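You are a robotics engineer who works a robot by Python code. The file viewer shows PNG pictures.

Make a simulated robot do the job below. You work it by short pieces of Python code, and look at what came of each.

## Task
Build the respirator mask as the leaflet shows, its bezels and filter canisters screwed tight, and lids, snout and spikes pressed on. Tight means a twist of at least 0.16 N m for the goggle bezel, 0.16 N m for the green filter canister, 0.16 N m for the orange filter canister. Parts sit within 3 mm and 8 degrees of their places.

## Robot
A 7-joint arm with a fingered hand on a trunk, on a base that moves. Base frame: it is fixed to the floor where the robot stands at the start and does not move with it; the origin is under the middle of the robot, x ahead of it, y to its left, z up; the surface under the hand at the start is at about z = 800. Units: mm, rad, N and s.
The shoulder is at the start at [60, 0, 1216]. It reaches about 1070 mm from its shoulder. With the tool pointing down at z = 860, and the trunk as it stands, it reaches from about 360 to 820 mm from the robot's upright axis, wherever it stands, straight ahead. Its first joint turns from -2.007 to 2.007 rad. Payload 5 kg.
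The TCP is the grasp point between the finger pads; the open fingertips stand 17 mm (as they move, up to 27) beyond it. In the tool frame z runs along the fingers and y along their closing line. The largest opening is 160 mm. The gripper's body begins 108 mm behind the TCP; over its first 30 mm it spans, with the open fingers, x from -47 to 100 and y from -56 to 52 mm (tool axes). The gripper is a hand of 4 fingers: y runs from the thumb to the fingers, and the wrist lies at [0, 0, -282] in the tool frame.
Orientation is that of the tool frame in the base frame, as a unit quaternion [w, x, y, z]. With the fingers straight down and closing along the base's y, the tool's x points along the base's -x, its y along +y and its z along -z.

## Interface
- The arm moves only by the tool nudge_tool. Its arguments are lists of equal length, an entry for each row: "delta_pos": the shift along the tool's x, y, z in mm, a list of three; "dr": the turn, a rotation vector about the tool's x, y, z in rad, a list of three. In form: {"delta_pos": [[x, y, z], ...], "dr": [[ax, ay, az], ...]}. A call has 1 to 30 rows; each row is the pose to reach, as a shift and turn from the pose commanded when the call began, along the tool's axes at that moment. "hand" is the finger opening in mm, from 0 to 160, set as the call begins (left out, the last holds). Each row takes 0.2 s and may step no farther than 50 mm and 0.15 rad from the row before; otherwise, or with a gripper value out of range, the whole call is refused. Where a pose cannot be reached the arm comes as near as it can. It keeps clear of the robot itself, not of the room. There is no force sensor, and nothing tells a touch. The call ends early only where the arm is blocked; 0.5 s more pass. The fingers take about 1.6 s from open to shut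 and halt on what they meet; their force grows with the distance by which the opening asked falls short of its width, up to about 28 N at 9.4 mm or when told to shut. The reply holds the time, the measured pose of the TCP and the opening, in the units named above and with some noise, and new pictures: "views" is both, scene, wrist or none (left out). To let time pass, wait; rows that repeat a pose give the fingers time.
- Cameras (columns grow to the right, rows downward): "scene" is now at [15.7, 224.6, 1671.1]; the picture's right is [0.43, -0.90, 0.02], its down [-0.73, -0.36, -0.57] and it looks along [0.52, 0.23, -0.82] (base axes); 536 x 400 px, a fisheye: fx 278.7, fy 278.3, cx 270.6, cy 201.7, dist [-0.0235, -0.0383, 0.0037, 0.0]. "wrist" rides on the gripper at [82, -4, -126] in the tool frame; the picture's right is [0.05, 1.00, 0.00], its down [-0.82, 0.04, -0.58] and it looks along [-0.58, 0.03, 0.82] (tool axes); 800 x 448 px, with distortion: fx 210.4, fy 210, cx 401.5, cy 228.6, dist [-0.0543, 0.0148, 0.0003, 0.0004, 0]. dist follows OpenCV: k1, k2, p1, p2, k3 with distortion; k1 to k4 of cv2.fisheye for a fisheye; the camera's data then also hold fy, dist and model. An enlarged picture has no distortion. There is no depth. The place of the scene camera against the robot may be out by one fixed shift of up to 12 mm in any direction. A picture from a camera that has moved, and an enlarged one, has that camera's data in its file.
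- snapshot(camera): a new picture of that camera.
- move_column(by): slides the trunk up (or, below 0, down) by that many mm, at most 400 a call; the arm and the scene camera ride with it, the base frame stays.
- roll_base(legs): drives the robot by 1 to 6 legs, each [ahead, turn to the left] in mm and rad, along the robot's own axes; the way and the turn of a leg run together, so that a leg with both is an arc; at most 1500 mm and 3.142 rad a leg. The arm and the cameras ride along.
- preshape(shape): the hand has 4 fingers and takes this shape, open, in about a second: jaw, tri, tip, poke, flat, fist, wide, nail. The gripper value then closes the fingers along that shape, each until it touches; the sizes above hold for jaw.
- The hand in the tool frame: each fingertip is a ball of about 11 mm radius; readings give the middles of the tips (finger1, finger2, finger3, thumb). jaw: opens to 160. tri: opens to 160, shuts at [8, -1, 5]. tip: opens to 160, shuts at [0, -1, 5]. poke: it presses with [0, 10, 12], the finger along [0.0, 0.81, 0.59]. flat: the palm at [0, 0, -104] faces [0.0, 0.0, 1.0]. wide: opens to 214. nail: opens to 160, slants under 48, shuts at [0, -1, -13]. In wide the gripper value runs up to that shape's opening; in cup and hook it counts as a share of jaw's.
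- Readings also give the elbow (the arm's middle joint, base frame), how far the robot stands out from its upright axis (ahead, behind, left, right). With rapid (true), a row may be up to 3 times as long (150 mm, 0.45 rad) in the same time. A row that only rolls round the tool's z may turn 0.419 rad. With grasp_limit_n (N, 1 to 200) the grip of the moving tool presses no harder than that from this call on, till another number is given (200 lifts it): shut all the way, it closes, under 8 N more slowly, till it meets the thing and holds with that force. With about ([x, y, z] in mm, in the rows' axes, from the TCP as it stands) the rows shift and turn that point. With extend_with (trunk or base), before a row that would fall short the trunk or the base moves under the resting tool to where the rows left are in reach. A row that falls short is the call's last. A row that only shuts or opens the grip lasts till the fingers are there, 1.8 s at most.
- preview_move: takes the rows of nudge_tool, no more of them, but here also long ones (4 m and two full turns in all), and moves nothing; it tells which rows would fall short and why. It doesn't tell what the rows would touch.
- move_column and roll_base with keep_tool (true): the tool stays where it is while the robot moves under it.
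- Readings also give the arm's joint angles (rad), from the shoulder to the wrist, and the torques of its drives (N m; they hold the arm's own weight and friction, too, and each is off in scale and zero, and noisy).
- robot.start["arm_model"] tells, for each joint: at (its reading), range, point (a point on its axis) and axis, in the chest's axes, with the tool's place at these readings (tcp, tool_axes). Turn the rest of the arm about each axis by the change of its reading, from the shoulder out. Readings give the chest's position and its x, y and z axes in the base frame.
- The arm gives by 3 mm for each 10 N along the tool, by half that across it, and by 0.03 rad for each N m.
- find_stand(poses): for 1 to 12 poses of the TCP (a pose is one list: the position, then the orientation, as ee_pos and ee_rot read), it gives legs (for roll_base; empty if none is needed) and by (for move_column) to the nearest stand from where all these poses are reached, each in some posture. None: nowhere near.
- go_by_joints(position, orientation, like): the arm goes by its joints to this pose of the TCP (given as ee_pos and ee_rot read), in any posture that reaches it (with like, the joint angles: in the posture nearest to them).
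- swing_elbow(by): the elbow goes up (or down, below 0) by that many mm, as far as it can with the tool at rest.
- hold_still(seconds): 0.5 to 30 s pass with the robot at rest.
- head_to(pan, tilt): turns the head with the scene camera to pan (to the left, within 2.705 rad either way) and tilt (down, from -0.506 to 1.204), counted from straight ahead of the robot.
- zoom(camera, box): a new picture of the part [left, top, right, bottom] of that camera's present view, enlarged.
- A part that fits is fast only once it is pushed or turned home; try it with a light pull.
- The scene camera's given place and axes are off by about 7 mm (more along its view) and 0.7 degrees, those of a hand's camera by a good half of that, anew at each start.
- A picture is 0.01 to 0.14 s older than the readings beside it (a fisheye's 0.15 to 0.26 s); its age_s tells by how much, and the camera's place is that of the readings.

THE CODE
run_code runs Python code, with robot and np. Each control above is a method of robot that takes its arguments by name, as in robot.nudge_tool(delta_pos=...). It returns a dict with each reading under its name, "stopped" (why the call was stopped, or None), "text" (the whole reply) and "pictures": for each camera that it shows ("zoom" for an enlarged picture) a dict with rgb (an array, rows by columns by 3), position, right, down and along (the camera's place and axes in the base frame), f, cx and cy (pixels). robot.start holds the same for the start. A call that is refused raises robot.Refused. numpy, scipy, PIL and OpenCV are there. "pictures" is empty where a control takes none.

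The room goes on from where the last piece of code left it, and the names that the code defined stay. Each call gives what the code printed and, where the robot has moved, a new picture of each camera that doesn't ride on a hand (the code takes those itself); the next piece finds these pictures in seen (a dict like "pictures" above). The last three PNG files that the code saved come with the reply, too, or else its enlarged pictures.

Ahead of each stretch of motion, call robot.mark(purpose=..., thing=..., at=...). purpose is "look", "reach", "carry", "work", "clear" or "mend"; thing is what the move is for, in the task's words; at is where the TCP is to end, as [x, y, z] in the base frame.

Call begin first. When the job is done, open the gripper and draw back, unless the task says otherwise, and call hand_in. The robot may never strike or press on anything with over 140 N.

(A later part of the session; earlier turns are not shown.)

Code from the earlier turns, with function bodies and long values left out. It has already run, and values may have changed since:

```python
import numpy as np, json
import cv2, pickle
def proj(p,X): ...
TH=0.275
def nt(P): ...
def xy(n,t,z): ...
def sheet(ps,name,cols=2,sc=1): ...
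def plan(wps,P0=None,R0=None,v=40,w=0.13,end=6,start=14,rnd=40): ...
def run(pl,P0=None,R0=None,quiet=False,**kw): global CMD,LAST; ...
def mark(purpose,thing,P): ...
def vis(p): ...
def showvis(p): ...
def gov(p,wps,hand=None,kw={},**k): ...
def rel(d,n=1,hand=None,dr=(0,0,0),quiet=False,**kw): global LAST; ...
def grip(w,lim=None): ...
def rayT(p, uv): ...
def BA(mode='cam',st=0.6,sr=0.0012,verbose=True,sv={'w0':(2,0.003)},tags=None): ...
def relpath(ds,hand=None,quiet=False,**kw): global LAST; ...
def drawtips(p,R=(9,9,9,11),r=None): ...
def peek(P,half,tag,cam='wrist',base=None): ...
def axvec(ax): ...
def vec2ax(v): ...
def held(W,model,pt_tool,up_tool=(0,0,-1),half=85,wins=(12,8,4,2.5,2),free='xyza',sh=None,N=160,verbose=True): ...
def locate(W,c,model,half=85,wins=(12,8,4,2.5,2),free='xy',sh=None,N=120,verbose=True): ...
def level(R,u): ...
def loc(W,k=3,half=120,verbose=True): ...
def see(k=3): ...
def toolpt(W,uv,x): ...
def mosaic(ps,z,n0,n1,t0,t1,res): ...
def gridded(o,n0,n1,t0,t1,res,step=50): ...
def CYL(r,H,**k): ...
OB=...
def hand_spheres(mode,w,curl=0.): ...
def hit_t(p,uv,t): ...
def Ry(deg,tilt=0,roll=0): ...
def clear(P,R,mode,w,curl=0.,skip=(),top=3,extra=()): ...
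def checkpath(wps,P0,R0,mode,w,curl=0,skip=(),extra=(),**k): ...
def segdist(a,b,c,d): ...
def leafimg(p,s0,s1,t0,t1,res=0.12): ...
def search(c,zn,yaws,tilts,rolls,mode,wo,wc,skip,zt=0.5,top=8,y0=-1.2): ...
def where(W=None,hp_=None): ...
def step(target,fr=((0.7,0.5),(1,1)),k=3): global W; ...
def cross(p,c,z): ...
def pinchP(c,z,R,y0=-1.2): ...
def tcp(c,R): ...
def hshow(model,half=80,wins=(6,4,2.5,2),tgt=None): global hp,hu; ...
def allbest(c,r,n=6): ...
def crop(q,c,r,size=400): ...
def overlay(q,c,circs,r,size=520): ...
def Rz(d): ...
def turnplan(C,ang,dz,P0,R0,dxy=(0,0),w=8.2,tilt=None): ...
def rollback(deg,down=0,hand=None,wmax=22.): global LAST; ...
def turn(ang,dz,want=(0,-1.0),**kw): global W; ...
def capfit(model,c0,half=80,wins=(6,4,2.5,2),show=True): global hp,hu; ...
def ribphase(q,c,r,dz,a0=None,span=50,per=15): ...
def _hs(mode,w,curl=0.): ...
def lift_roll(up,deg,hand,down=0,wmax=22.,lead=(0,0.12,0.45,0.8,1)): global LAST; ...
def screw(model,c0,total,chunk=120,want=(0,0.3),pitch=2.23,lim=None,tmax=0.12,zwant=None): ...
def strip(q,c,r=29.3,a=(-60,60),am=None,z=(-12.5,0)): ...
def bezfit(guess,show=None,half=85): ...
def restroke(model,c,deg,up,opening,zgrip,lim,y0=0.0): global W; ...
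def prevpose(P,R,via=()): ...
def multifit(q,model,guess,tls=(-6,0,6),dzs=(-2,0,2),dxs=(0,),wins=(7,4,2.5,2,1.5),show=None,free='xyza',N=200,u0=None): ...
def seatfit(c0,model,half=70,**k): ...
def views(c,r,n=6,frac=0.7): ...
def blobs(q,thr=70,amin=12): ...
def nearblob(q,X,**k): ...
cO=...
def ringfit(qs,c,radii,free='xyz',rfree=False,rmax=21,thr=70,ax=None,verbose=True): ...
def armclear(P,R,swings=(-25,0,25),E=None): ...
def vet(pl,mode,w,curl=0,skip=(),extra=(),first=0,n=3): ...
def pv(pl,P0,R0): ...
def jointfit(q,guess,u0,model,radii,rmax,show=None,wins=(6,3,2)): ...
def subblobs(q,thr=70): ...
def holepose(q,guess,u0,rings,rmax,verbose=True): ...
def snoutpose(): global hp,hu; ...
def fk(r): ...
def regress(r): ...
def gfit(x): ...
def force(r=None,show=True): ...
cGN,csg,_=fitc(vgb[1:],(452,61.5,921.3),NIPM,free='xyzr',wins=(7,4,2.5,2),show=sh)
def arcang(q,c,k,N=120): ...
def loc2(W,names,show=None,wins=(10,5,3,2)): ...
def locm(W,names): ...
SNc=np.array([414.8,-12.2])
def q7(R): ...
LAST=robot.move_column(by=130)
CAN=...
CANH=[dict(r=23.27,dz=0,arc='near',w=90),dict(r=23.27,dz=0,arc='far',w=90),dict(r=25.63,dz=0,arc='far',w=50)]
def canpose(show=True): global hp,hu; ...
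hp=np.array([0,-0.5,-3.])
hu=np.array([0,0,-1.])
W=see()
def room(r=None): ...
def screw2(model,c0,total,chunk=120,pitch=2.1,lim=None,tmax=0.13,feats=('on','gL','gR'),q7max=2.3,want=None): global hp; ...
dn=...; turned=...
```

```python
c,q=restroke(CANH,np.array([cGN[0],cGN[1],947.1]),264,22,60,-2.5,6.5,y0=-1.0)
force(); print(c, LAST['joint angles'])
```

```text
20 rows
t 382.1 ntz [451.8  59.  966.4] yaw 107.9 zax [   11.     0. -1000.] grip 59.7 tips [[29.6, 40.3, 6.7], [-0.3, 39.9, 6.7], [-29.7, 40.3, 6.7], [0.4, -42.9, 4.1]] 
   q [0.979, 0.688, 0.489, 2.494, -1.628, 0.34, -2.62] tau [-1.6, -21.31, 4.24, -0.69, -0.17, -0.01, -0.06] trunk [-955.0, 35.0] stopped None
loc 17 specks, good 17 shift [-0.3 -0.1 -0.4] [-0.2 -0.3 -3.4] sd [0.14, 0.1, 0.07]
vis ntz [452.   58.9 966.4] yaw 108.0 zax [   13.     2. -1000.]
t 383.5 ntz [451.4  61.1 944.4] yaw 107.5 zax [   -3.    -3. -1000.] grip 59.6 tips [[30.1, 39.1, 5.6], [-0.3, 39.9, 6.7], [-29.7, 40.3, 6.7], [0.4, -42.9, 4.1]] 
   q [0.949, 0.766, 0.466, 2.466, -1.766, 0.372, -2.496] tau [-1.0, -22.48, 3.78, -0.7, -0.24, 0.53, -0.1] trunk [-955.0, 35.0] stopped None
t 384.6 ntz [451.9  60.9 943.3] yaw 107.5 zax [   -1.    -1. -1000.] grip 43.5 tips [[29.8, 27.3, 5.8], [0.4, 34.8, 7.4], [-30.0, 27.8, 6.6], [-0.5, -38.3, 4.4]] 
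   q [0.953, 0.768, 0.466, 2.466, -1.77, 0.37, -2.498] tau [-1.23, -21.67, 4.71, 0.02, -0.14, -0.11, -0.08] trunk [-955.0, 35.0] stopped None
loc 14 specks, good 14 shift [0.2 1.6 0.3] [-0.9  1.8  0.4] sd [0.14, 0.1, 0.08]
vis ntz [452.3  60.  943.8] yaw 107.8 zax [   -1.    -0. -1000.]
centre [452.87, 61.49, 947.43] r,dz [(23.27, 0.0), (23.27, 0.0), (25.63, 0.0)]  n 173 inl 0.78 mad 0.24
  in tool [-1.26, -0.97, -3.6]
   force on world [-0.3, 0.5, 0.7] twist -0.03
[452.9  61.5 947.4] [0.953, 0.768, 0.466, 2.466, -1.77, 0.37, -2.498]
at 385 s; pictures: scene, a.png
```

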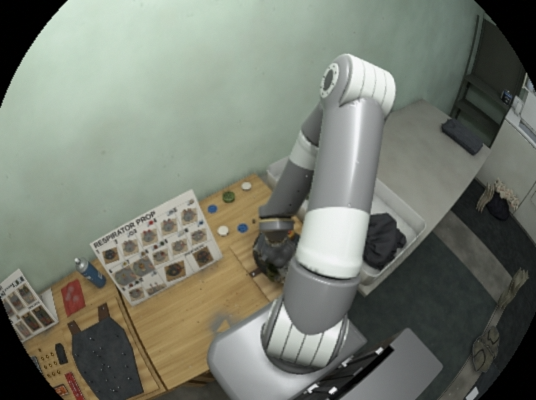

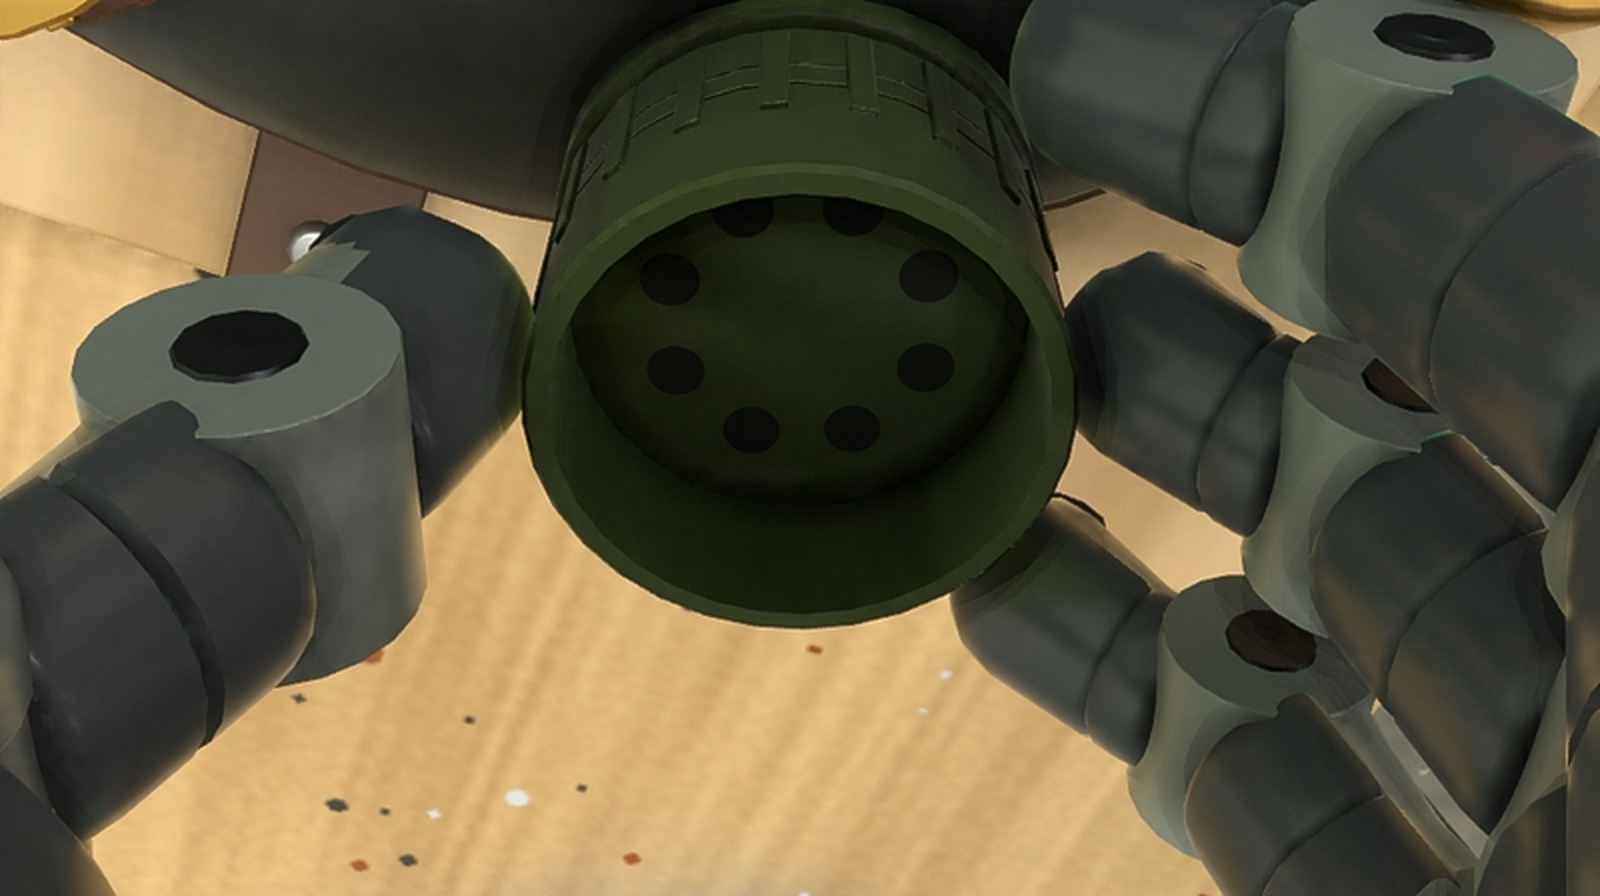

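```python
c,dn=screw2(CANH,(cGN[0],cGN[1],947.2),264,chunk=132,feats=('on','gL')); turned+=dn; print(turned,c)
```

```text
t 388.6 ntz [451.5  63.5 943.8] yaw -24.6 zax [    4.    -6. -1000.] grip 34.5 tips [[29.8, 13.2, 6.5], [-0.2, 32.8, 6.4], [-29.1, 15.0, 5.8], [-0.1, -36.7, 4.0]] 
   q [1.269, 0.948, 0.784, 2.473, -1.922, 0.721, -0.333] tau [-2.5, -18.48, 9.85, 2.07, 0.1, -1.5, -0.03] trunk [-955.0, 35.0] stopped None
loc 38 specks, good 38 shift [ 0.6 -0.2  0.2] [0.5 0.2 1.8] sd [0.07, 0.04, 0.09]
vis ntz [453.3  64.  943.5] yaw -24.4 zax [    1.    -6. -1000.]
loc2 [('on', 3), ('on', 24), ('gL', 58), ('gL', 46)] inl 0.94 shift [-0.2 -0.  -0.1] [-0.1 -0.2 -0. ]
vis ntz [453.1  63.9 943.4] yaw -24.4 zax [    1.    -6. -1000.]
centre [452.94, 61.53, 946.69] r,dz [(23.27, 0.0), (23.27, 0.0), (25.63, 0.0)]  n 202 inl 0.93 mad 0.17
  in tool [-0.83, -2.28, -3.22]
   force on world [2.0, 5.6, 1.3] twist 0.02
== done 132 top 946.69 twist 0.02 elbow [ 296. -101. 1547.] room [4.189, -4.189]
t 392.7 ntz [453.5  61.4 943. ] yaw -156.2 zax [   -8.     3. -1000.] grip 34.8 tips [[29.7, 14.9, 5.8], [-0.2, 32.8, 6.4], [-30.7, 16.6, 6.3], [-0.1, -36.7, 4.0]] 
   q [1.538, 1.248, 1.038, 2.456, -2.082, 1.164, 1.691] tau [-1.22, -21.1, 11.51, 0.55, -0.72, -0.2, -0.03] trunk [-955.0, 35.0] stopped None
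loc 21 specks, good 21 shift [-1.5 -0.4 -0.4] [ 0.7 -0.2  0.4] sd [0.26, 0.15, 0.15]
vis ntz [454.5  60.5 942.6] yaw -156.0 zax [   -9.     6. -1000.]
loc2 [('on', 8), ('gL', 59), ('gL', 46)] inl 0.92 shift [ 0.  -0.1 -0.1] [-0.2  0.1  0.4]
vis ntz [454.5  60.3 942.5] yaw -156.0 zax [   -9.     6. -1000.]
centre [452.9, 61.25, 945.75] r,dz [(23.27, 0.0), (23.27, 0.0), (25.63, 0.0)]  n 189 inl 0.87 mad 0.24
  in tool [-1.1, -1.53, -3.23]
   force on world [1.7, -2.1, 3.3] twist 0.02
== done 264 top 945.75 twist 0.02 elbow [ 217. -159. 1449.] room [1.92, -6.283]
865 [452.9  61.2 945.8]
at 393 s; pictures: scene, a.png
```

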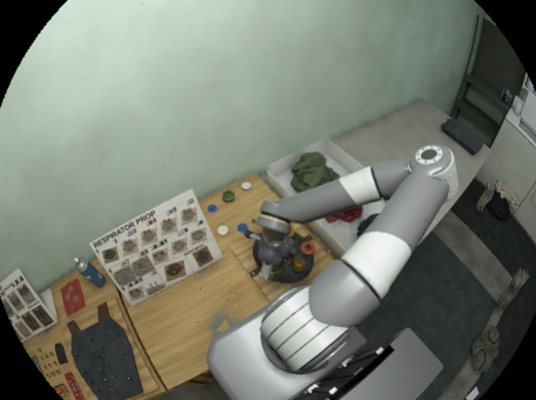

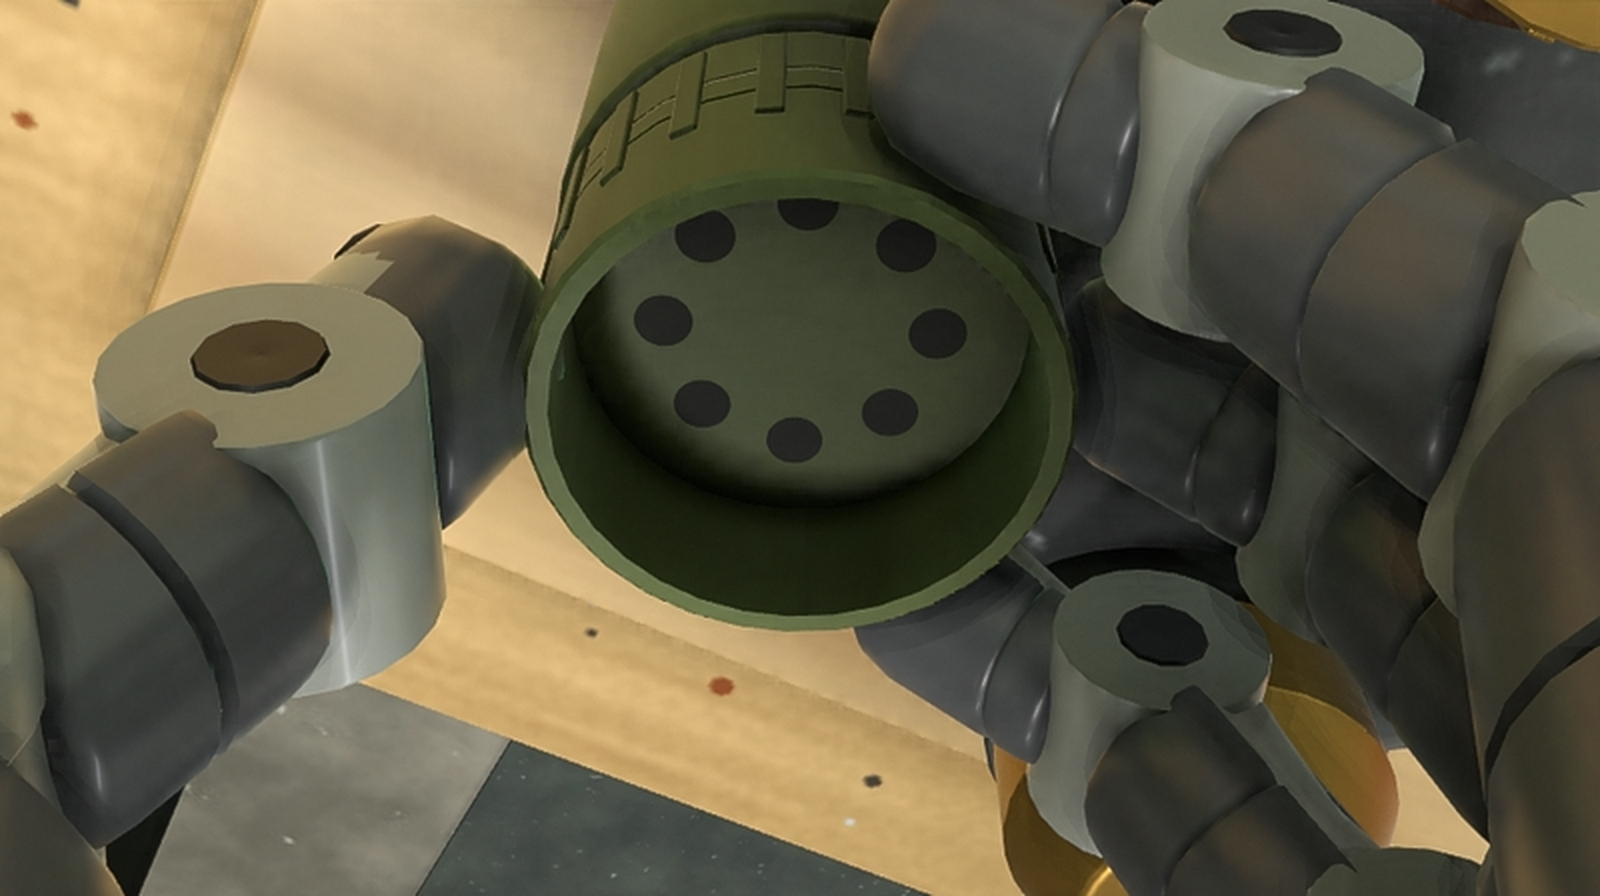

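```python
c,q=restroke(CANH,np.array([cGN[0],cGN[1],945.8]),264,22,60,-2.5,6.5,y0=-1.0)
F,tw=force(); print(c)
if np.hypot(*(c[:2]-np.array(cGN[:2])))<0.8 and np.linalg.norm(F)<8:
    c,dn=screw2(CANH,(cGN[0],cGN[1],c[2]),225,chunk=113,feats=('on','gL')); turned+=dn; print(turned,c)
```

```text
20 rows
t 398.0 ntz [453.8  60.9 966.1] yaw 107.6 zax [   -9.     3. -1000.] grip 60.3 tips [[30.0, 40.8, 5.5], [-0.3, 40.9, 6.6], [-29.7, 40.6, 5.6], [-0.3, -42.9, 3.9]] 
   q [1.192, 0.806, 0.721, 2.477, -1.7, 0.578, -2.719] tau [-0.73, -21.52, 6.66, -0.89, -0.08, 0.14, -0.12] trunk [-955.0, 35.0] stopped None
loc 16 specks, good 16 shift [1.  0.8 0.9] [-0.2  0.3  1.4] sd [0.14, 0.1, 0.07]
vis ntz [454.5  60.9 964.6] yaw 107.9 zax [   -7.     3. -1000.]
t 399.3 ntz [449.8  61.1 942.4] yaw 107.8 zax [   -3.     6. -1000.] grip 59.9 tips [[30.0, 39.3, 5.7], [-0.3, 40.9, 6.6], [-29.7, 40.6, 5.6], [-0.3, -42.9, 3.9]] 
   q [1.161, 0.862, 0.667, 2.468, -1.834, 0.571, -2.606] tau [-0.86, -22.43, 5.46, -0.56, -0.45, 0.53, -0.11] trunk [-955.0, 35.0] stopped None
t 400.6 ntz [451.9  61.1 942.9] yaw 107.8 zax [   -3.     6. -1000.] grip 42.7 tips [[30.4, 24.8, 6.3], [-0.3, 34.1, 7.0], [-30.2, 27.3, 5.8], [-0.1, -38.6, 4.7]] 
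   q [1.162, 0.864, 0.667, 2.466, -1.834, 0.567, -2.609] tau [-1.29, -21.36, 6.48, 0.08, -0.11, 0.03, -0.08] trunk [-955.0, 35.0] stopped None
loc 15 specks, good 15 shift [ 0.6  0.1 -0.7] [0.7 0.  0.6] sd [0.13, 0.09, 0.07]
vis ntz [452.   60.6 943. ] yaw 108.0 zax [    0.     6. -1000.]
centre [452.83, 61.56, 946.11] r,dz [(23.27, 0.0), (23.27, 0.0), (25.63, 0.0)]  n 172 inl 0.76 mad 0.23
  in tool [-0.68, -1.14, -3.1]
   force on world [-0.2, -0.1, 1.6] twist -0.02
[452.8  61.6 946.1]
t 404.2 ntz [452.5  63.6 941.9] yaw -5.0 zax [    6.    -3. -1000.] grip 35.2 tips [[29.7, 13.0, 7.2], [-0.2, 32.4, 5.9], [-30.0, 15.2, 5.8], [-0.1, -38.6, 4.7]] 
   q [1.422, 1.096, 0.922, 2.473, -2.019, 0.941, -0.792] tau [-1.03, -21.4, 9.05, 0.8, -0.09, 0.16, -0.02] trunk [-955.0, 35.0] stopped None
loc 28 specks, good 28 shift [ 0.7 -1.1 -0.1] [0.5 0.5 0.4] sd [0.08, 0.04, 0.12]
vis ntz [452.3  63.6 942.3] yaw -4.8 zax [    4.    -4. -1000.]
loc2 [('on', 120), ('on', 57), ('gL', 59), ('gL', 46)] inl 0.98 shift [-0.1 -0.1 -0.2] [-0.5  0.   0.3]
vis ntz [452.2  63.4 942.1] yaw -4.7 zax [    4.    -4. -1000.]
centre [453.02, 61.41, 945.27] r,dz [(23.27, 0.0), (23.27, 0.0), (25.63, 0.0)]  n 204 inl 0.98 mad 0.16
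  in tool [-1.01, -1.94, -3.13]
   force on world [-0.4, -1.3, 3.1] twist 0.04
== done 113 top 945.27 twist 0.04 elbow [ 255. -137. 1501.] room [4.538, -3.84]
t 407.8 ntz [453.3  60.5 939.9] yaw -117.2 zax [   -4.    -2. -1000.] grip 35.2 tips [[29.9, 11.7, 6.4], [-0.2, 32.4, 5.9], [-30.0, 15.2, 5.8], [-0.1, -38.6, 4.7]] 
   q [1.616, 1.405, 1.114, 2.457, -2.215, 1.37, 0.915] tau [-0.82, -20.84, 11.9, 1.33, -0.67, -0.45, -0.07] trunk [-955.0, 35.0] stopped None
loc 20 specks, good 20 shift [-1.1 -1.3  0.6] [-1.1 -0.7  1.7] sd [0.07, 0.07, 0.05]
vis ntz [455.8  61.3 941.2] yaw -117.1 zax [   -6.    -1. -1000.]
loc2 [('on', 120), ('on', 38), ('gL', 24), ('gL', 28)] inl 0.98 shift [-0.  -0.1 -0.1] [ 0.1 -0.1  0.1]
vis ntz [455.8  61.3 941.2] yaw -117.1 zax [   -5.    -1. -1000.]
centre [452.97, 61.39, 944.65] r,dz [(23.27, 0.0), (23.27, 0.0), (25.63, 0.0)]  n 202 inl 0.91 mad 0.20
  in tool [-1.19, -2.6, -3.45]
   force on world [1.7, -2.0, 1.6] twist -0.01
== done 225 top 944.65 twist -0.01 elbow [ 187. -173. 1391.] room [2.618, -5.76]
1090 [453.   61.4 944.7]
at 408 s; pictures: scene, a.png
```

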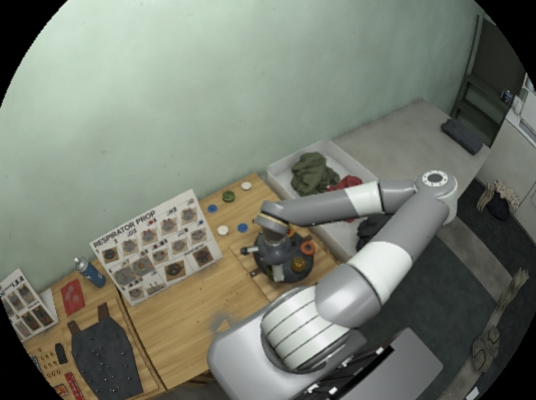

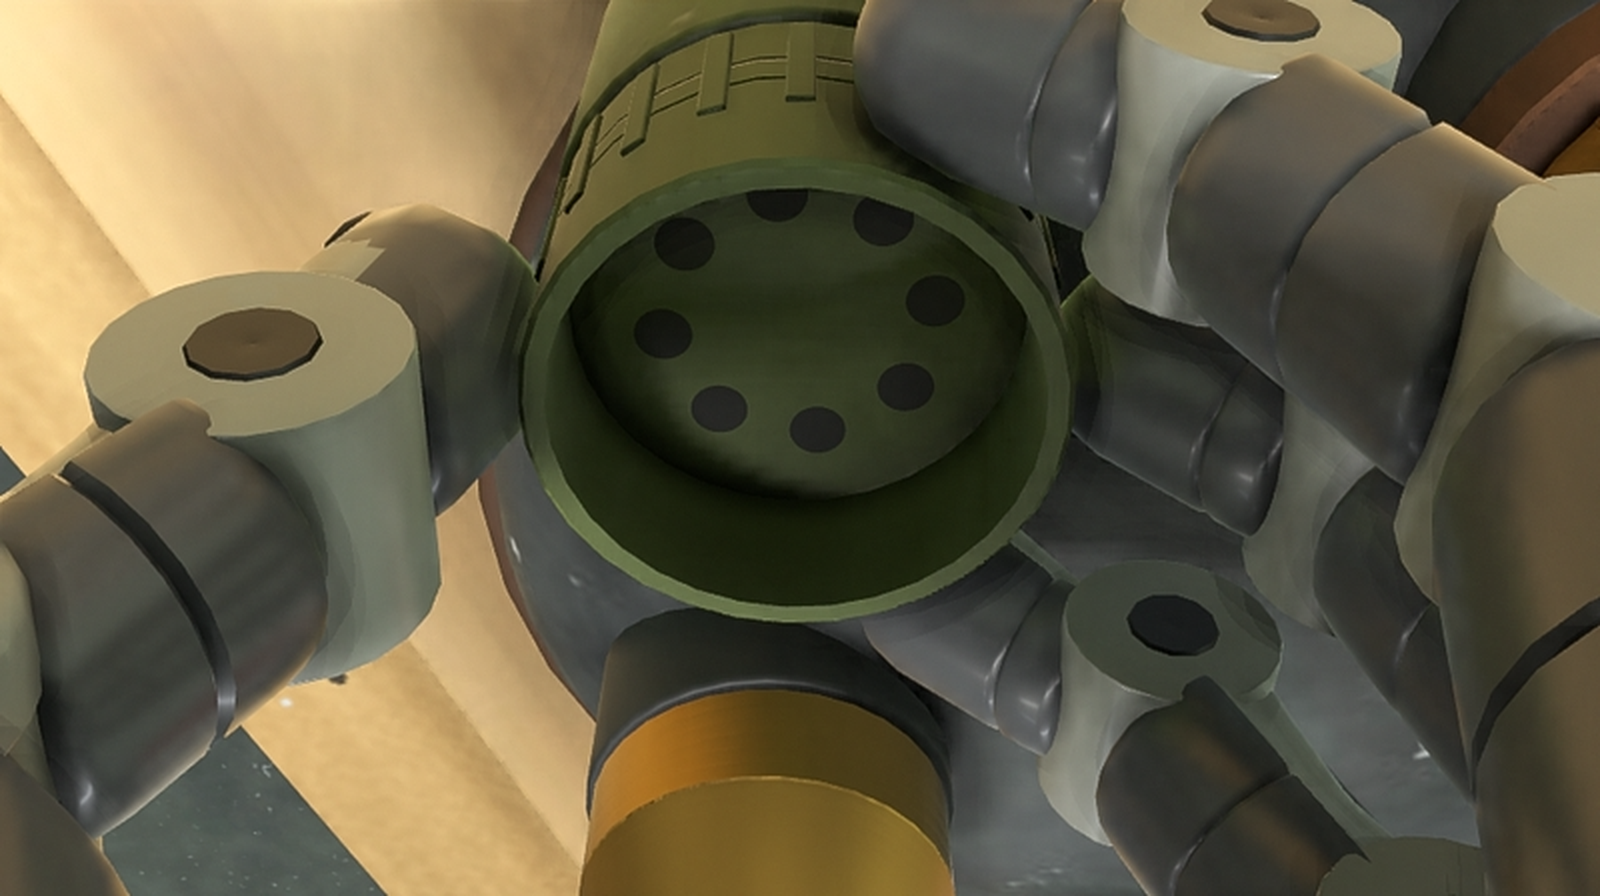

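```python
def holeang(q,c,r=13.96,dz=-17.7,n=8):
    v=nt(q['position'])-c; am=np.arctan2(v[1],v[0])
    A=am+np.pi+np.radians(np.arange(-112.5,112.5,0.5))
    X=np.array([xy(c[0]+r*np.cos(a),c[1]+r*np.sin(a),c[2]+dz) for a in A]); U=proj(q,X).astype(np.float32)
    g=cv2.remap(q['rgb'],U[None,:,0],U[None,:,1],cv2.INTER_LINEAR)[0].astype(float); g=np.log(g[:,:2].mean(1)+5)
    g=g-np.polyval(np.polyfit(A-am,g,3),A-am)
    z=(-g*np.exp(1j*n*A)).mean(); return np.degrees(np.angle(z))/n%(360/n),abs(z)
def yawnow(): R=vis(W)[1]; return np.degrees(np.arctan2(-R[0,1],R[1,1])-TH)
c,q=capfit(CANH,c,half=100); h0=holeang(q,c); y0_=yawnow(); print(h0,y0_)
c,dn=screw2(CANH,(cGN[0],cGN[1],c[2]),60,chunk=60,feats=('on','gL')); turned+=dn
c,q=capfit(CANH,c,half=100); h1=holeang(q,c); y1_=yawnow(); print(h1,y1_,'slip mod45',((h1[0]-h0[0])-(y1_-y0_)+22.5)%45-22.5)
```

```text
centre [452.97, 61.39, 944.66] r,dz [(23.27, 0.0), (23.27, 0.0), (25.63, 0.0)]  n 200 inl 0.91 mad 0.20
  in tool [-1.19, -2.6, -3.45]
(np.float64(28.266112443048446), np.float64(0.16427122726694451)) -117.06145745869047
t 410.1 ntz [453.3  60.3 941.5] yaw -176.6 zax [    3.     6. -1000.] grip 33.8 tips [[30.0, 10.3, 5.9], [0.0, 32.3, 6.1], [-30.0, 15.2, 5.8], [-0.1, -38.6, 4.7]] 
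   q [1.719, 1.6, 1.19, 2.459, -2.368, 1.616, 1.782] tau [0.3, -21.01, 11.36, 3.14, -0.13, 0.66, 0.12] trunk [-955.0, 35.0] stopped None
loc 28 specks, good 28 shift [-1.7 -0.9 -0.4] [ 0.8 -0.4 -1.2] sd [0.15, 0.08, 0.1]
vis ntz [454.8  59.2 940.6] yaw -176.6 zax [    2.     8. -1000.]
loc2 [('on', 120), ('on', 53), ('gL', 58), ('gL', 41)] inl 0.95 shift [0.1 0.1 0. ] [-0.3  0.1  0.2]
vis ntz [454.9  59.2 940.7] yaw -176.6 zax [    2.     7. -1000.]
centre [452.9, 61.38, 944.5] r,dz [(23.27, 0.0), (23.27, 0.0), (25.63, 0.0)]  n 178 inl 0.87 mad 0.23
  in tool [-1.82, -2.34, -3.83]
   force on world [-2.6, -3.4, 3.7] twist 0.16
== done 60 top 944.50 twist 0.16 elbow [ 150. -177. 1317.] room [1.571, -6.283]
centre [452.89, 61.39, 944.5] r,dz [(23.27, 0.0), (23.27, 0.0), (25.63, 0.0)]  n 186 inl 0.84 mad 0.22
  in tool [-1.82, -2.36, -3.83]
(np.float64(37.89696674247096), np.float64(0.21224045378311965)) -176.6247959389997 slip mod45 -20.80580722026825
at 410 s; pictures: scene, a.png
```

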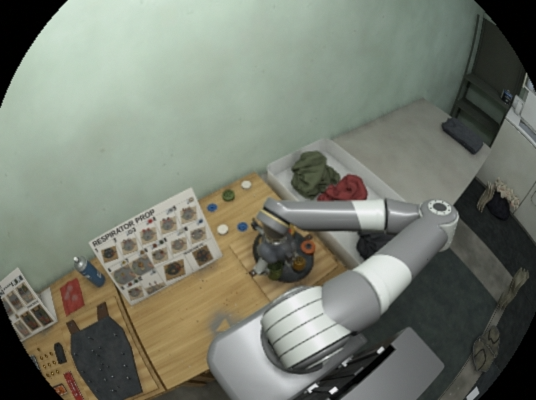

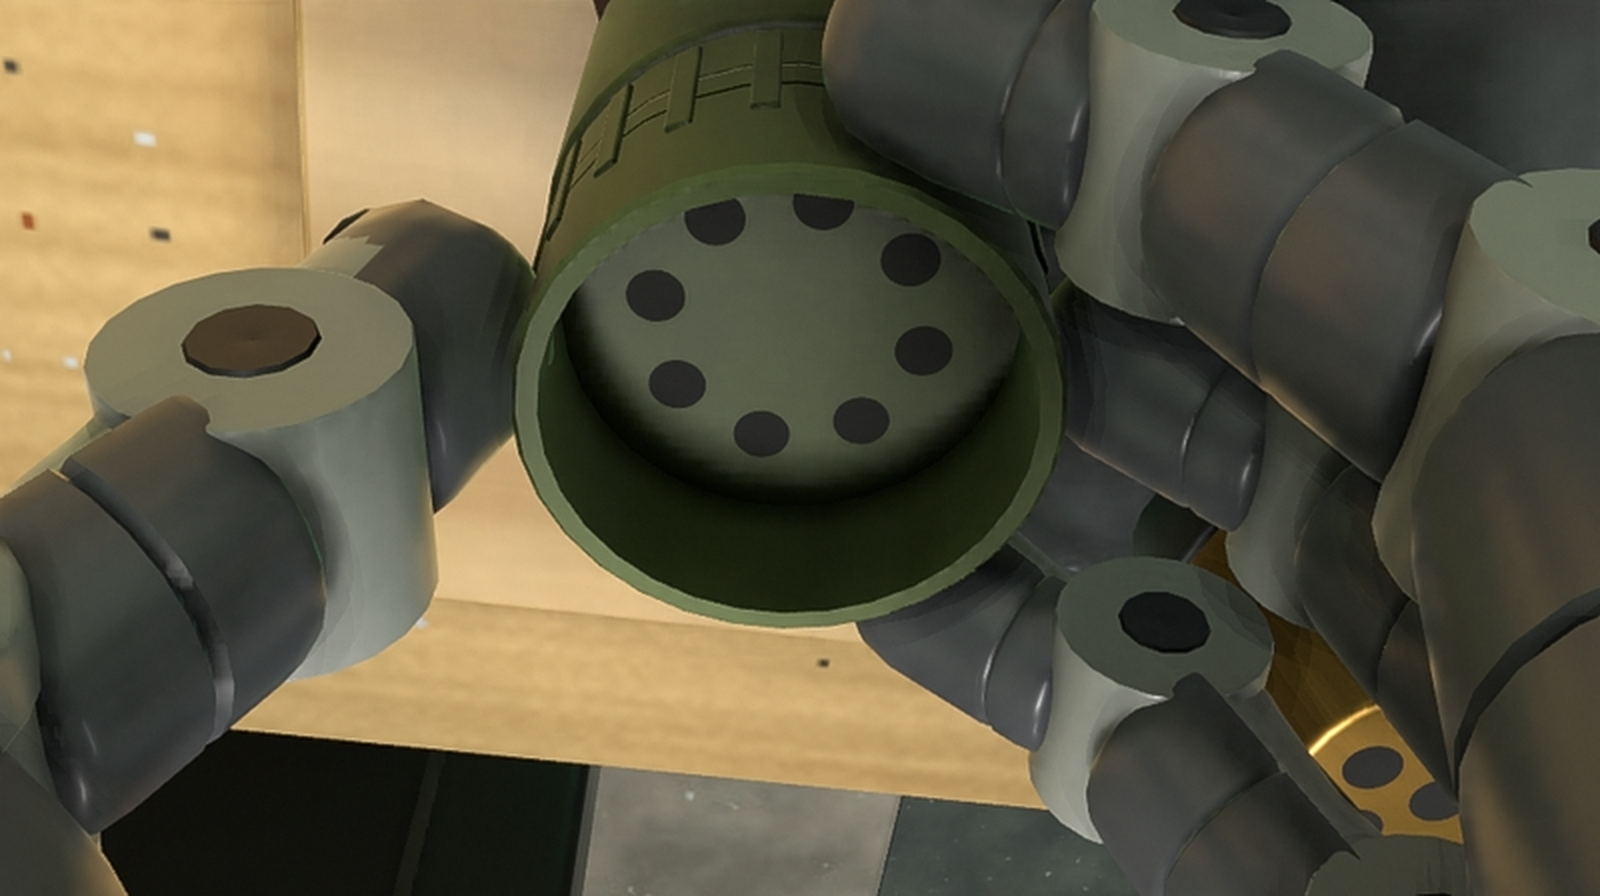

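```python
def tighten(a,lim,c,feats=('on','gL')):
    c,q=capfit(CANH,c,half=100,show=False); h0=holeang(q,c)[0]; y0_=yawnow()
    F,tw=force(show=False); e=-0.1*(vis(W)[1].T@xy(F[0],F[1],0))[:2]
    turn(-a,0,want=np.array(hp[:2])-np.clip(e,-0.5,0.5),grasp_limit_n=lim)
    if feats: loc2(W,feats,wins=(16,10,5,3,2))
    c,q=capfit(CANH,c,half=100); h1=holeang(q,c)[0]; y1_=yawnow(); F,tw=force()
    print('== hand turned %.1f, canister %.1f (holes at %.1f), twist %.2f'%((y1_-y0_+180)%360-180,(h1-h0+30)%45-30,h1,tw)); return c
c=tighten(16,10,c)
```

```text
centre [452.9, 61.39, 944.51] r,dz [(23.27, 0.0), (23.27, 0.0), (25.63, 0.0)]  n 185 inl 0.86 mad 0.22
  in tool [-1.81, -2.36, -3.84]
t 411.4 ntz [453.4  59.7 940.6] yaw 167.6 zax [   -1.     2. -1000.] grip 34.2 tips [[31.3, 6.8, 4.8], [0.5, 32.7, 6.4], [-30.6, 18.2, 6.8], [1.0, -37.0, 4.0]] 
   q [1.719, 1.585, 1.215, 2.47, -2.347, 1.628, 2.054] tau [0.48, -20.27, 10.3, 2.38, -0.16, 0.99, 0.33] trunk [-955.0, 35.0] stopped None
loc 29 specks, good 29 shift [ 0.6 -0.6  0.4] [1.  0.5 0.4] sd [0.09, 0.04, 0.09]
vis ntz [454.8  59.  940.1] yaw 167.8 zax [   -0.     4. -1000.]
loc2 [('on', 120), ('on', 57), ('gL', 51), ('gL', 36)] inl 0.94 shift [ 0.  -0.1 -0. ] [-0.1 -0.2 -0. ]
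vis ntz [454.8  59.  940.1] yaw 167.8 zax [   -0.     4. -1000.]
centre [452.9, 61.38, 944.48] r,dz [(23.27, 0.0), (23.27, 0.0), (25.63, 0.0)]  n 188 inl 0.85 mad 0.20
  in tool [-2.42, -1.96, -4.38]
   force on world [-3.1, -3.9, 0.5] twist 0.36
== hand turned -15.6, canister -0.1 (holes at 37.8), twist 0.36
at 411 s; pictures: scene, a.png
```

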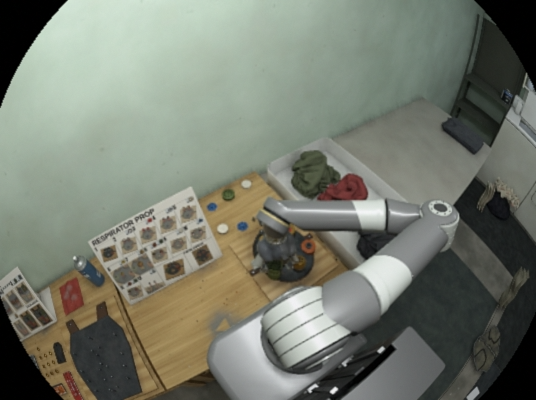

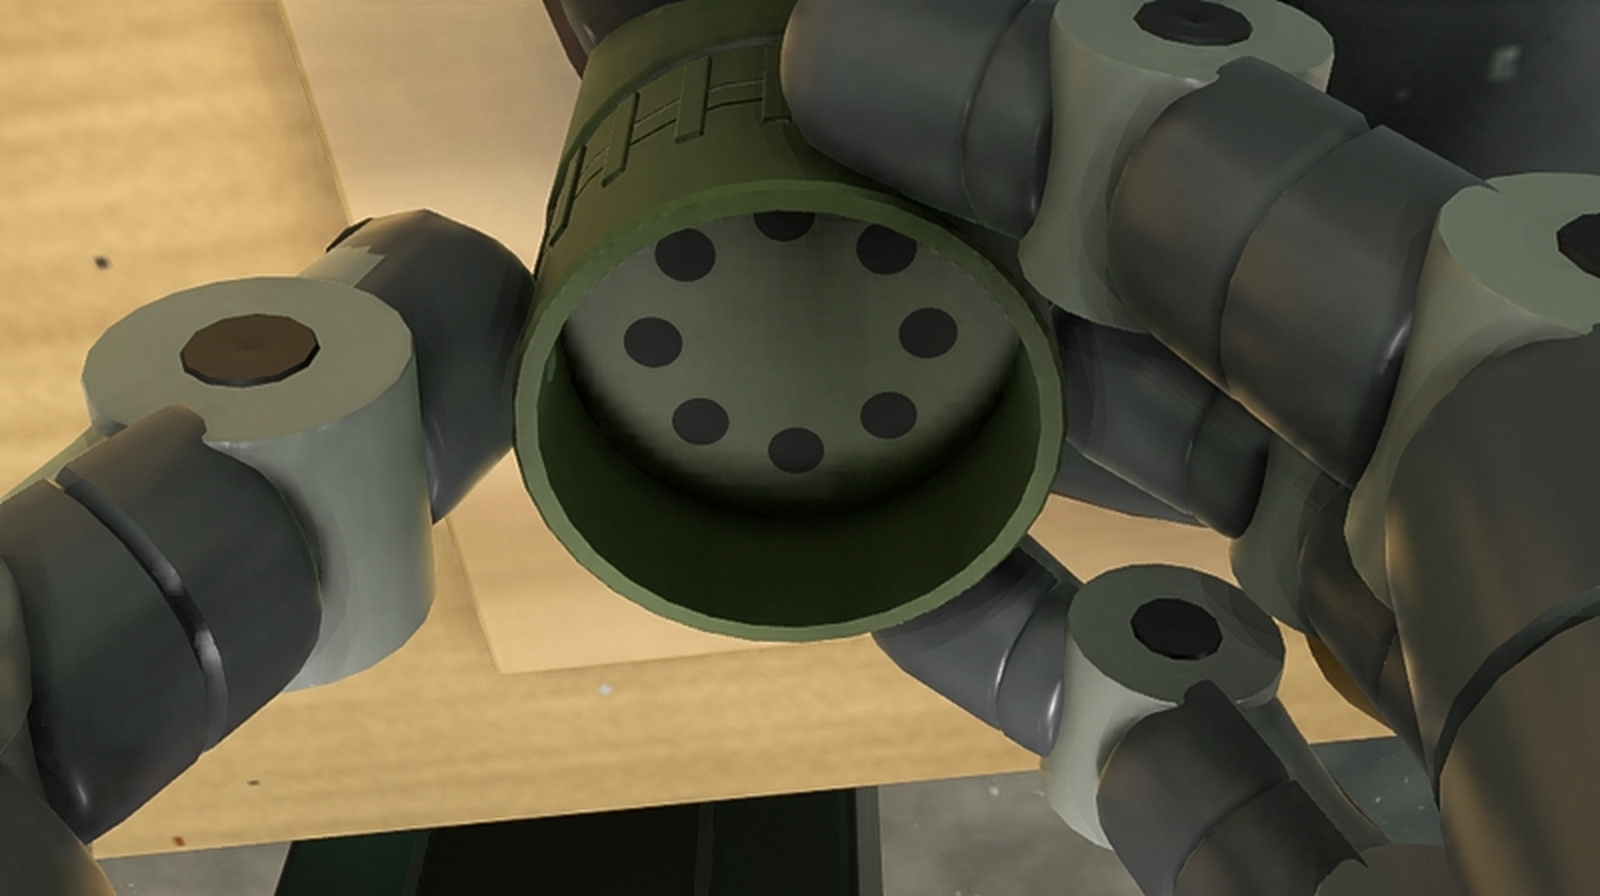

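```python
for k in ['snt','snt2','snt3','sboss','gL','gLx','ocan','glid','blue1','blue1h','white1','sp1','pL','pLp','oboss','onip','gboss']: print(k,OB[k])
P,R=vis(W)
for y in (18,34,38,40):
    for x in (-30,0,30): 
        p=nt(P+R@np.array([x,y,6.])); print(y,x,p.round(1),'to snout %.1f'%np.hypot(*(p[:2]-np.array(SNc[:2]))))
```

```text
snt [np.float64(414.8), np.float64(-12.2), 24.1, 934.2]
snt2 [np.float64(414.8), np.float64(-12.2), 20.6, 941.5]
snt3 [np.float64(414.8), np.float64(-12.2), 17, 948.9]
sboss [414.7, -12.05, 24.5, 918.3]
gL [np.float64(541.85), np.float64(26.89), 29.4, 944.3]
gLx [np.float64(541.85), np.float64(26.89), 13.5, 947.7]
ocan [893.6, 152.6, 26.2, 870.6]
glid [879.7, -8.8, 28.8, 856.8]
blue1 [871, 83, 22.5, np.float64(841.5825332189814)]
blue1h [871, 83, 7, np.float64(850.5825332189814)]
white1 [883.4, -107.6, 22.3, np.float64(851.5825332189814)]
sp1 [706, -25, 8.5, np.float64(864.5825332189814)]
pL [604.6, 7.3, 10.5, 902]
pLp [604.6, 7.3, 2.5, 911.5]
oboss [np.float64(448.57750361787436), np.float64(-88.21796543551058), 26.8, 912.4]
onip [np.float64(448.57750361787436), np.float64(-88.21796543551058), 11.3, 921.7]
gboss [np.float64(453.04917857954854), np.float64(61.50028585319988), 26.8, 912.4]
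18 -30 [421.7  47.8 934. ] to snout 60.3
18 0 [451.   41.4 934. ] to snout 64.7
18 30 [480.4  35.  934. ] to snout 80.8
34 -30 [418.3  32.1 934. ] to snout 44.5
34 0 [447.6  25.8 934. ] to snout 50.2
34 30 [477.   19.4 933.9] to snout 69.7
38 -30 [417.5  28.2 934. ] to snout 40.5
38 0 [446.8  21.9 934. ] to snout 46.7
38 30 [476.1  15.5 933.9] to snout 67.3
40 -30 [417.1  26.3 934. ] to snout 38.5
40 0 [446.4  19.9 933.9] to snout 45.0
40 30 [475.7  13.5 933.9] to snout 66.1
at 411 s; pictures: none, as the robot has not moved
```

```python
OB['gcan']=[453.0,61.45,26.5,944.5]; cGC=np.array([452.95,61.42,944.5]); HG=37.8
search(cO,cO[2],range(-90,91,15),(0,4,8),(0,),'jaw',72,48,('ocan',),zt=-3,top=14,y0=-1.0)
```

```text
(0, 8, 0, [('sidenail/table', 4.8), ('box/wall', 11.0), ('box/wall', 11.0)])
(15, 8, 0, [('sidenail/table', 4.8), ('palm/wall', 12.2), ('palm/wall', 12.2)])
(30, 8, 0, [('sidenail/table', 4.8), ('thumb/wall', 5.8), ('thumb/wall', 5.8)])
(15, 4, 0, [('box/wall', 0.8), ('box/wall', 0.8), ('box/wall', 0.8)])
(-15, 8, 0, [('side/wall', 0.8), ('side/wall', 2.8), ('side/wall', 3.3)])
(0, 4, 0, [('box/wall', -1.0), ('box/wall', -1.0), ('box/wall', -1.0)])
(30, 4, 0, [('palm/wall', -1.1), ('palm/wall', -1.1), ('palm/wall', -1.1)])
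(-15, 4, 0, [('side/wall', -1.5), ('side/wall', -1.0), ('side/wall', -0.4)])
(30, 0, 0, [('palm/wall', -8.2), ('palm/wall', -8.2), ('palm/wall', -8.2)])
(15, 0, 0, [('box/wall', -10.5), ('box/wall', -10.5), ('box/wall', -10.5)])
(45, 8, 0, [('thumb/wall', -9.9), ('thumb/wall', -10.4), ('thumb/wall', -10.4)])
(-15, 0, 0, [('box/wall', -11.7), ('box/wall', -11.7), ('box/wall', -11.7)])
(0, 0, 0, [('box/wall', -12.7), ('box/wall', -12.7), ('box/wall', -12.7)])
(-30, 8, 0, [('side/wall', -12.5), ('side/wall', -11.3), ('side/wall', -10.2)])
at 411 s; pictures: none, as the robot has not moved
```

```python
P0,R0=vis(W)
Rg=Ry(12,7); Pg=xy(*cO)-Rg@np.array([0,-1.0,-2.5])
wps=[(P0+[0,0,45],R0),(xy(560,30,1000),Ry(-140)),(xy(700,10,985),Ry(-70,2)),(xy(815,40,960),Ry(-10,5)),(Pg+xy(-12,-14,48),Rg)]
pl=plan(wps,P0,R0,v=40,w=0.145,start=7,end=8)
pl=[(P0,R0)]+pl
vet(pl,'jaw',56,skip=('gcan',),n=5); vet(pl[5:],'jaw',56,n=3); pv(pl,P0,R0)
for P,R in pl: print(nt(P).round(),round(np.degrees(np.arctan2(-R[0,1],R[1,1])-TH)),end='; ')
```

```text
32 rows [(('side/snt3', -0.5), 0), (('side/snt3', 3.8), 1), (('side/snt3', 11.6), 2), (('palm/leaflet', 18.4), 28), (('sidenail/snt3', 20.1), 3)] arm/leaflet 56.2
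27 rows [(('palm/leaflet', 18.4), 23), (('box/wall', 20.6), 26), (('palm/leaflet', 22.3), 24)] arm/leaflet 56.2
every row is in reach
[455.  59. 940.] -192; [455.  59. 947.] -192; [455.  59. 961.] -192; [456.  59. 978.] -192; [465.  56. 986.] -187; [479.  52. 989.] -180; [495.  48. 991.] -172; [512.  43. 993.] -164; [528.  39. 995.] -156; [544.  34. 998.] -148; [561.  30. 999.] -140; [577.  28. 998.] -131; [593.  25. 996.] -123; [610.  23. 995.] -115; [626.  21. 993.] -107; [642.  18. 991.] -99; [658.  16. 989.] -91; [675.  14. 988.] -83; [691.  12. 986.] -75; [707.  12. 983.] -66; [722.  16. 980.] -58; [738.  20. 977.] -50; [754.  24. 973.] -42; [769.  28. 970.] -34; [785.  32. 967.] -26; [800.  36. 963.] -18; [817.  48. 957.] -10; [837.  72. 946.] -3; [857. 103. 932.] 4; [870. 123. 924.] 8; [878. 134. 919.] 11; [882. 140. 916.] 12;
at 411 s; pictures: scene
```

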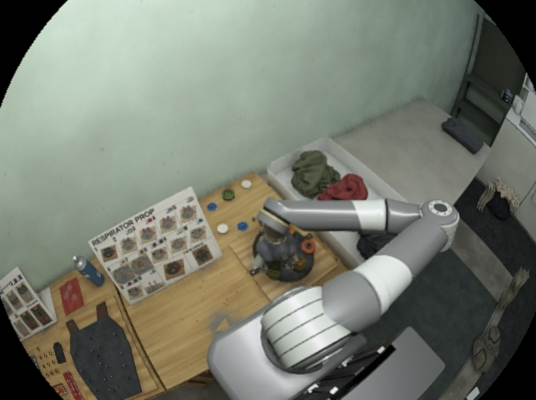

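```python
P0,R0=vis(W); sh_=xy(0.8,2.3,0)
wps=[(P0+sh_+[0,0,45],R0),(xy(560,30,1000),Ry(-140)),(xy(700,10,985),Ry(-70,2)),(xy(815,36,960),Ry(-10,5)),(Pg+xy(-10,-12,48),Rg)]
pl=plan(wps,P0+sh_,R0,v=40,w=0.145,start=7,end=8)
pl=[(P0+sh_*0.7,R0),(P0+sh_+[0,0,1],R0)]+pl
a=vet(pl[1:],'jaw',53,skip=('gcan',),n=3); b=vet(pl[8:],'jaw',72,n=3)
if a>2 and b>8:
    k=12
    mark('clear','green filter canister',pl[k-1][0])
    r=run(pl[:k],P0,R0,hand=53.,grasp_limit_n=200)
    if not r['stopped']:
        THING='orange filter canister'; mark('reach',THING,Pg)
        run(pl[k:],*pl[k-1],hand=72.); W=see(); sh=[]
        cO2=locate(W,np.array(cO),CAN,half=85,sh=sh); print(cO2); sheet(sh,'a.png'); print(nt(np.array(LAST['elbow'])))
```

```text
32 rows [(('side/snt3', 3.1), 0), (('side/snt3', 6.8), 1), (('side/snt3', 14.8), 2)] arm/leaflet 56.8
25 rows [(('box/wall', 18.7), 24), (('palm/leaflet', 19.3), 21), (('box/wall', 22.1), 23)] arm/leaflet 56.8
t 414.2 ntz [ 559.2   27.8 1001.2] yaw -140.0 zax [    5.    -3. -1000.] grip 53.6 tips [[30.7, 37.0, 7.1], [0.7, 37.2, 7.2], [-30.0, 36.6, 6.4], [0.7, -39.5, 4.6]] 
   q [1.501, 1.4, 1.342, 2.203, -2.016, 1.529, 1.079] tau [-1.01, -22.96, 13.95, 0.18, -0.24, -0.15, -0.05] trunk [-943.0, 47.0] stopped None
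t 418.8 ntz [881.6 136.8 915.1] yaw 11.2 zax [ 119.   19. -993.] grip 70.8 tips [[30.0, 45.8, 5.5], [-1.1, 45.7, 6.5], [-30.2, 45.2, 5.1], [0.4, -47.5, 3.4]] 
   q [0.656, 1.52, 1.15, 1.218, -1.766, 1.276, -1.621] tau [-1.38, -37.45, 14.62, -2.26, -0.06, -0.26, -0.1] trunk [-943.0, 47.0] stopped None
loc 11 specks, good 11 shift [-0.4 -1.1 -0.1] [-0.  -0.2 -1.2] sd [0.17, 0.1, 0.07]
vis ntz [880.7 137.  916. ] yaw 11.4 zax [ 118.   17. -993.]
centre [893.65, 152.61, 870.51] r,dz [(23.27, 0.0), (25.63, 0.0)]  n 160 inl 0.84 mad 0.19
[893.7 152.6 870.5]
[ 502.6   -5.8 1333.4]
at 419 s; pictures: scene, a.png
```

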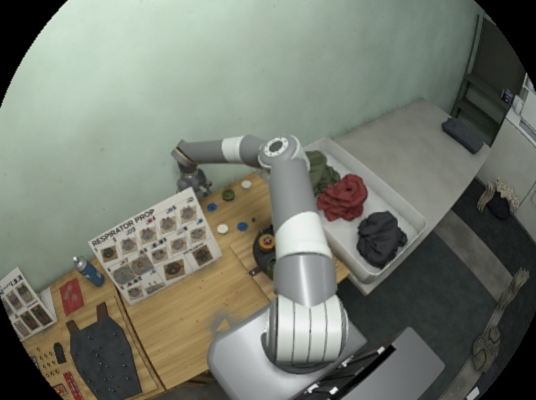

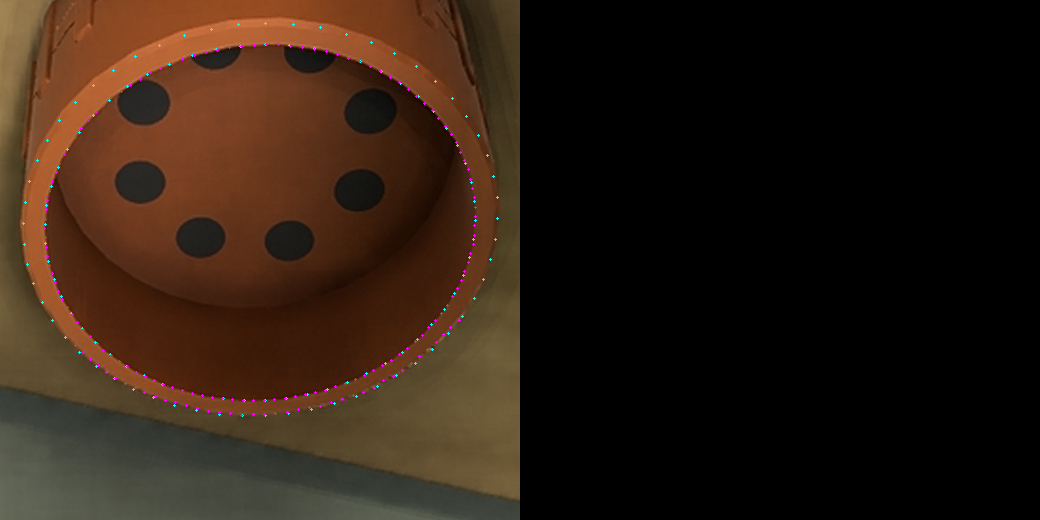

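```python
ps=[peek(xy(871,83,845),75,W['tag'],base=W),peek(xy(893.8,373.7,850),40,W['tag'],base=W),peek(xy(879.7,-8.8,850),60,W['tag'],base=W)]
sheet([p['rgb'] for p in ps]+[W['rgb']],'a.png')
```

```text
at 419 s; pictures: a.png
```

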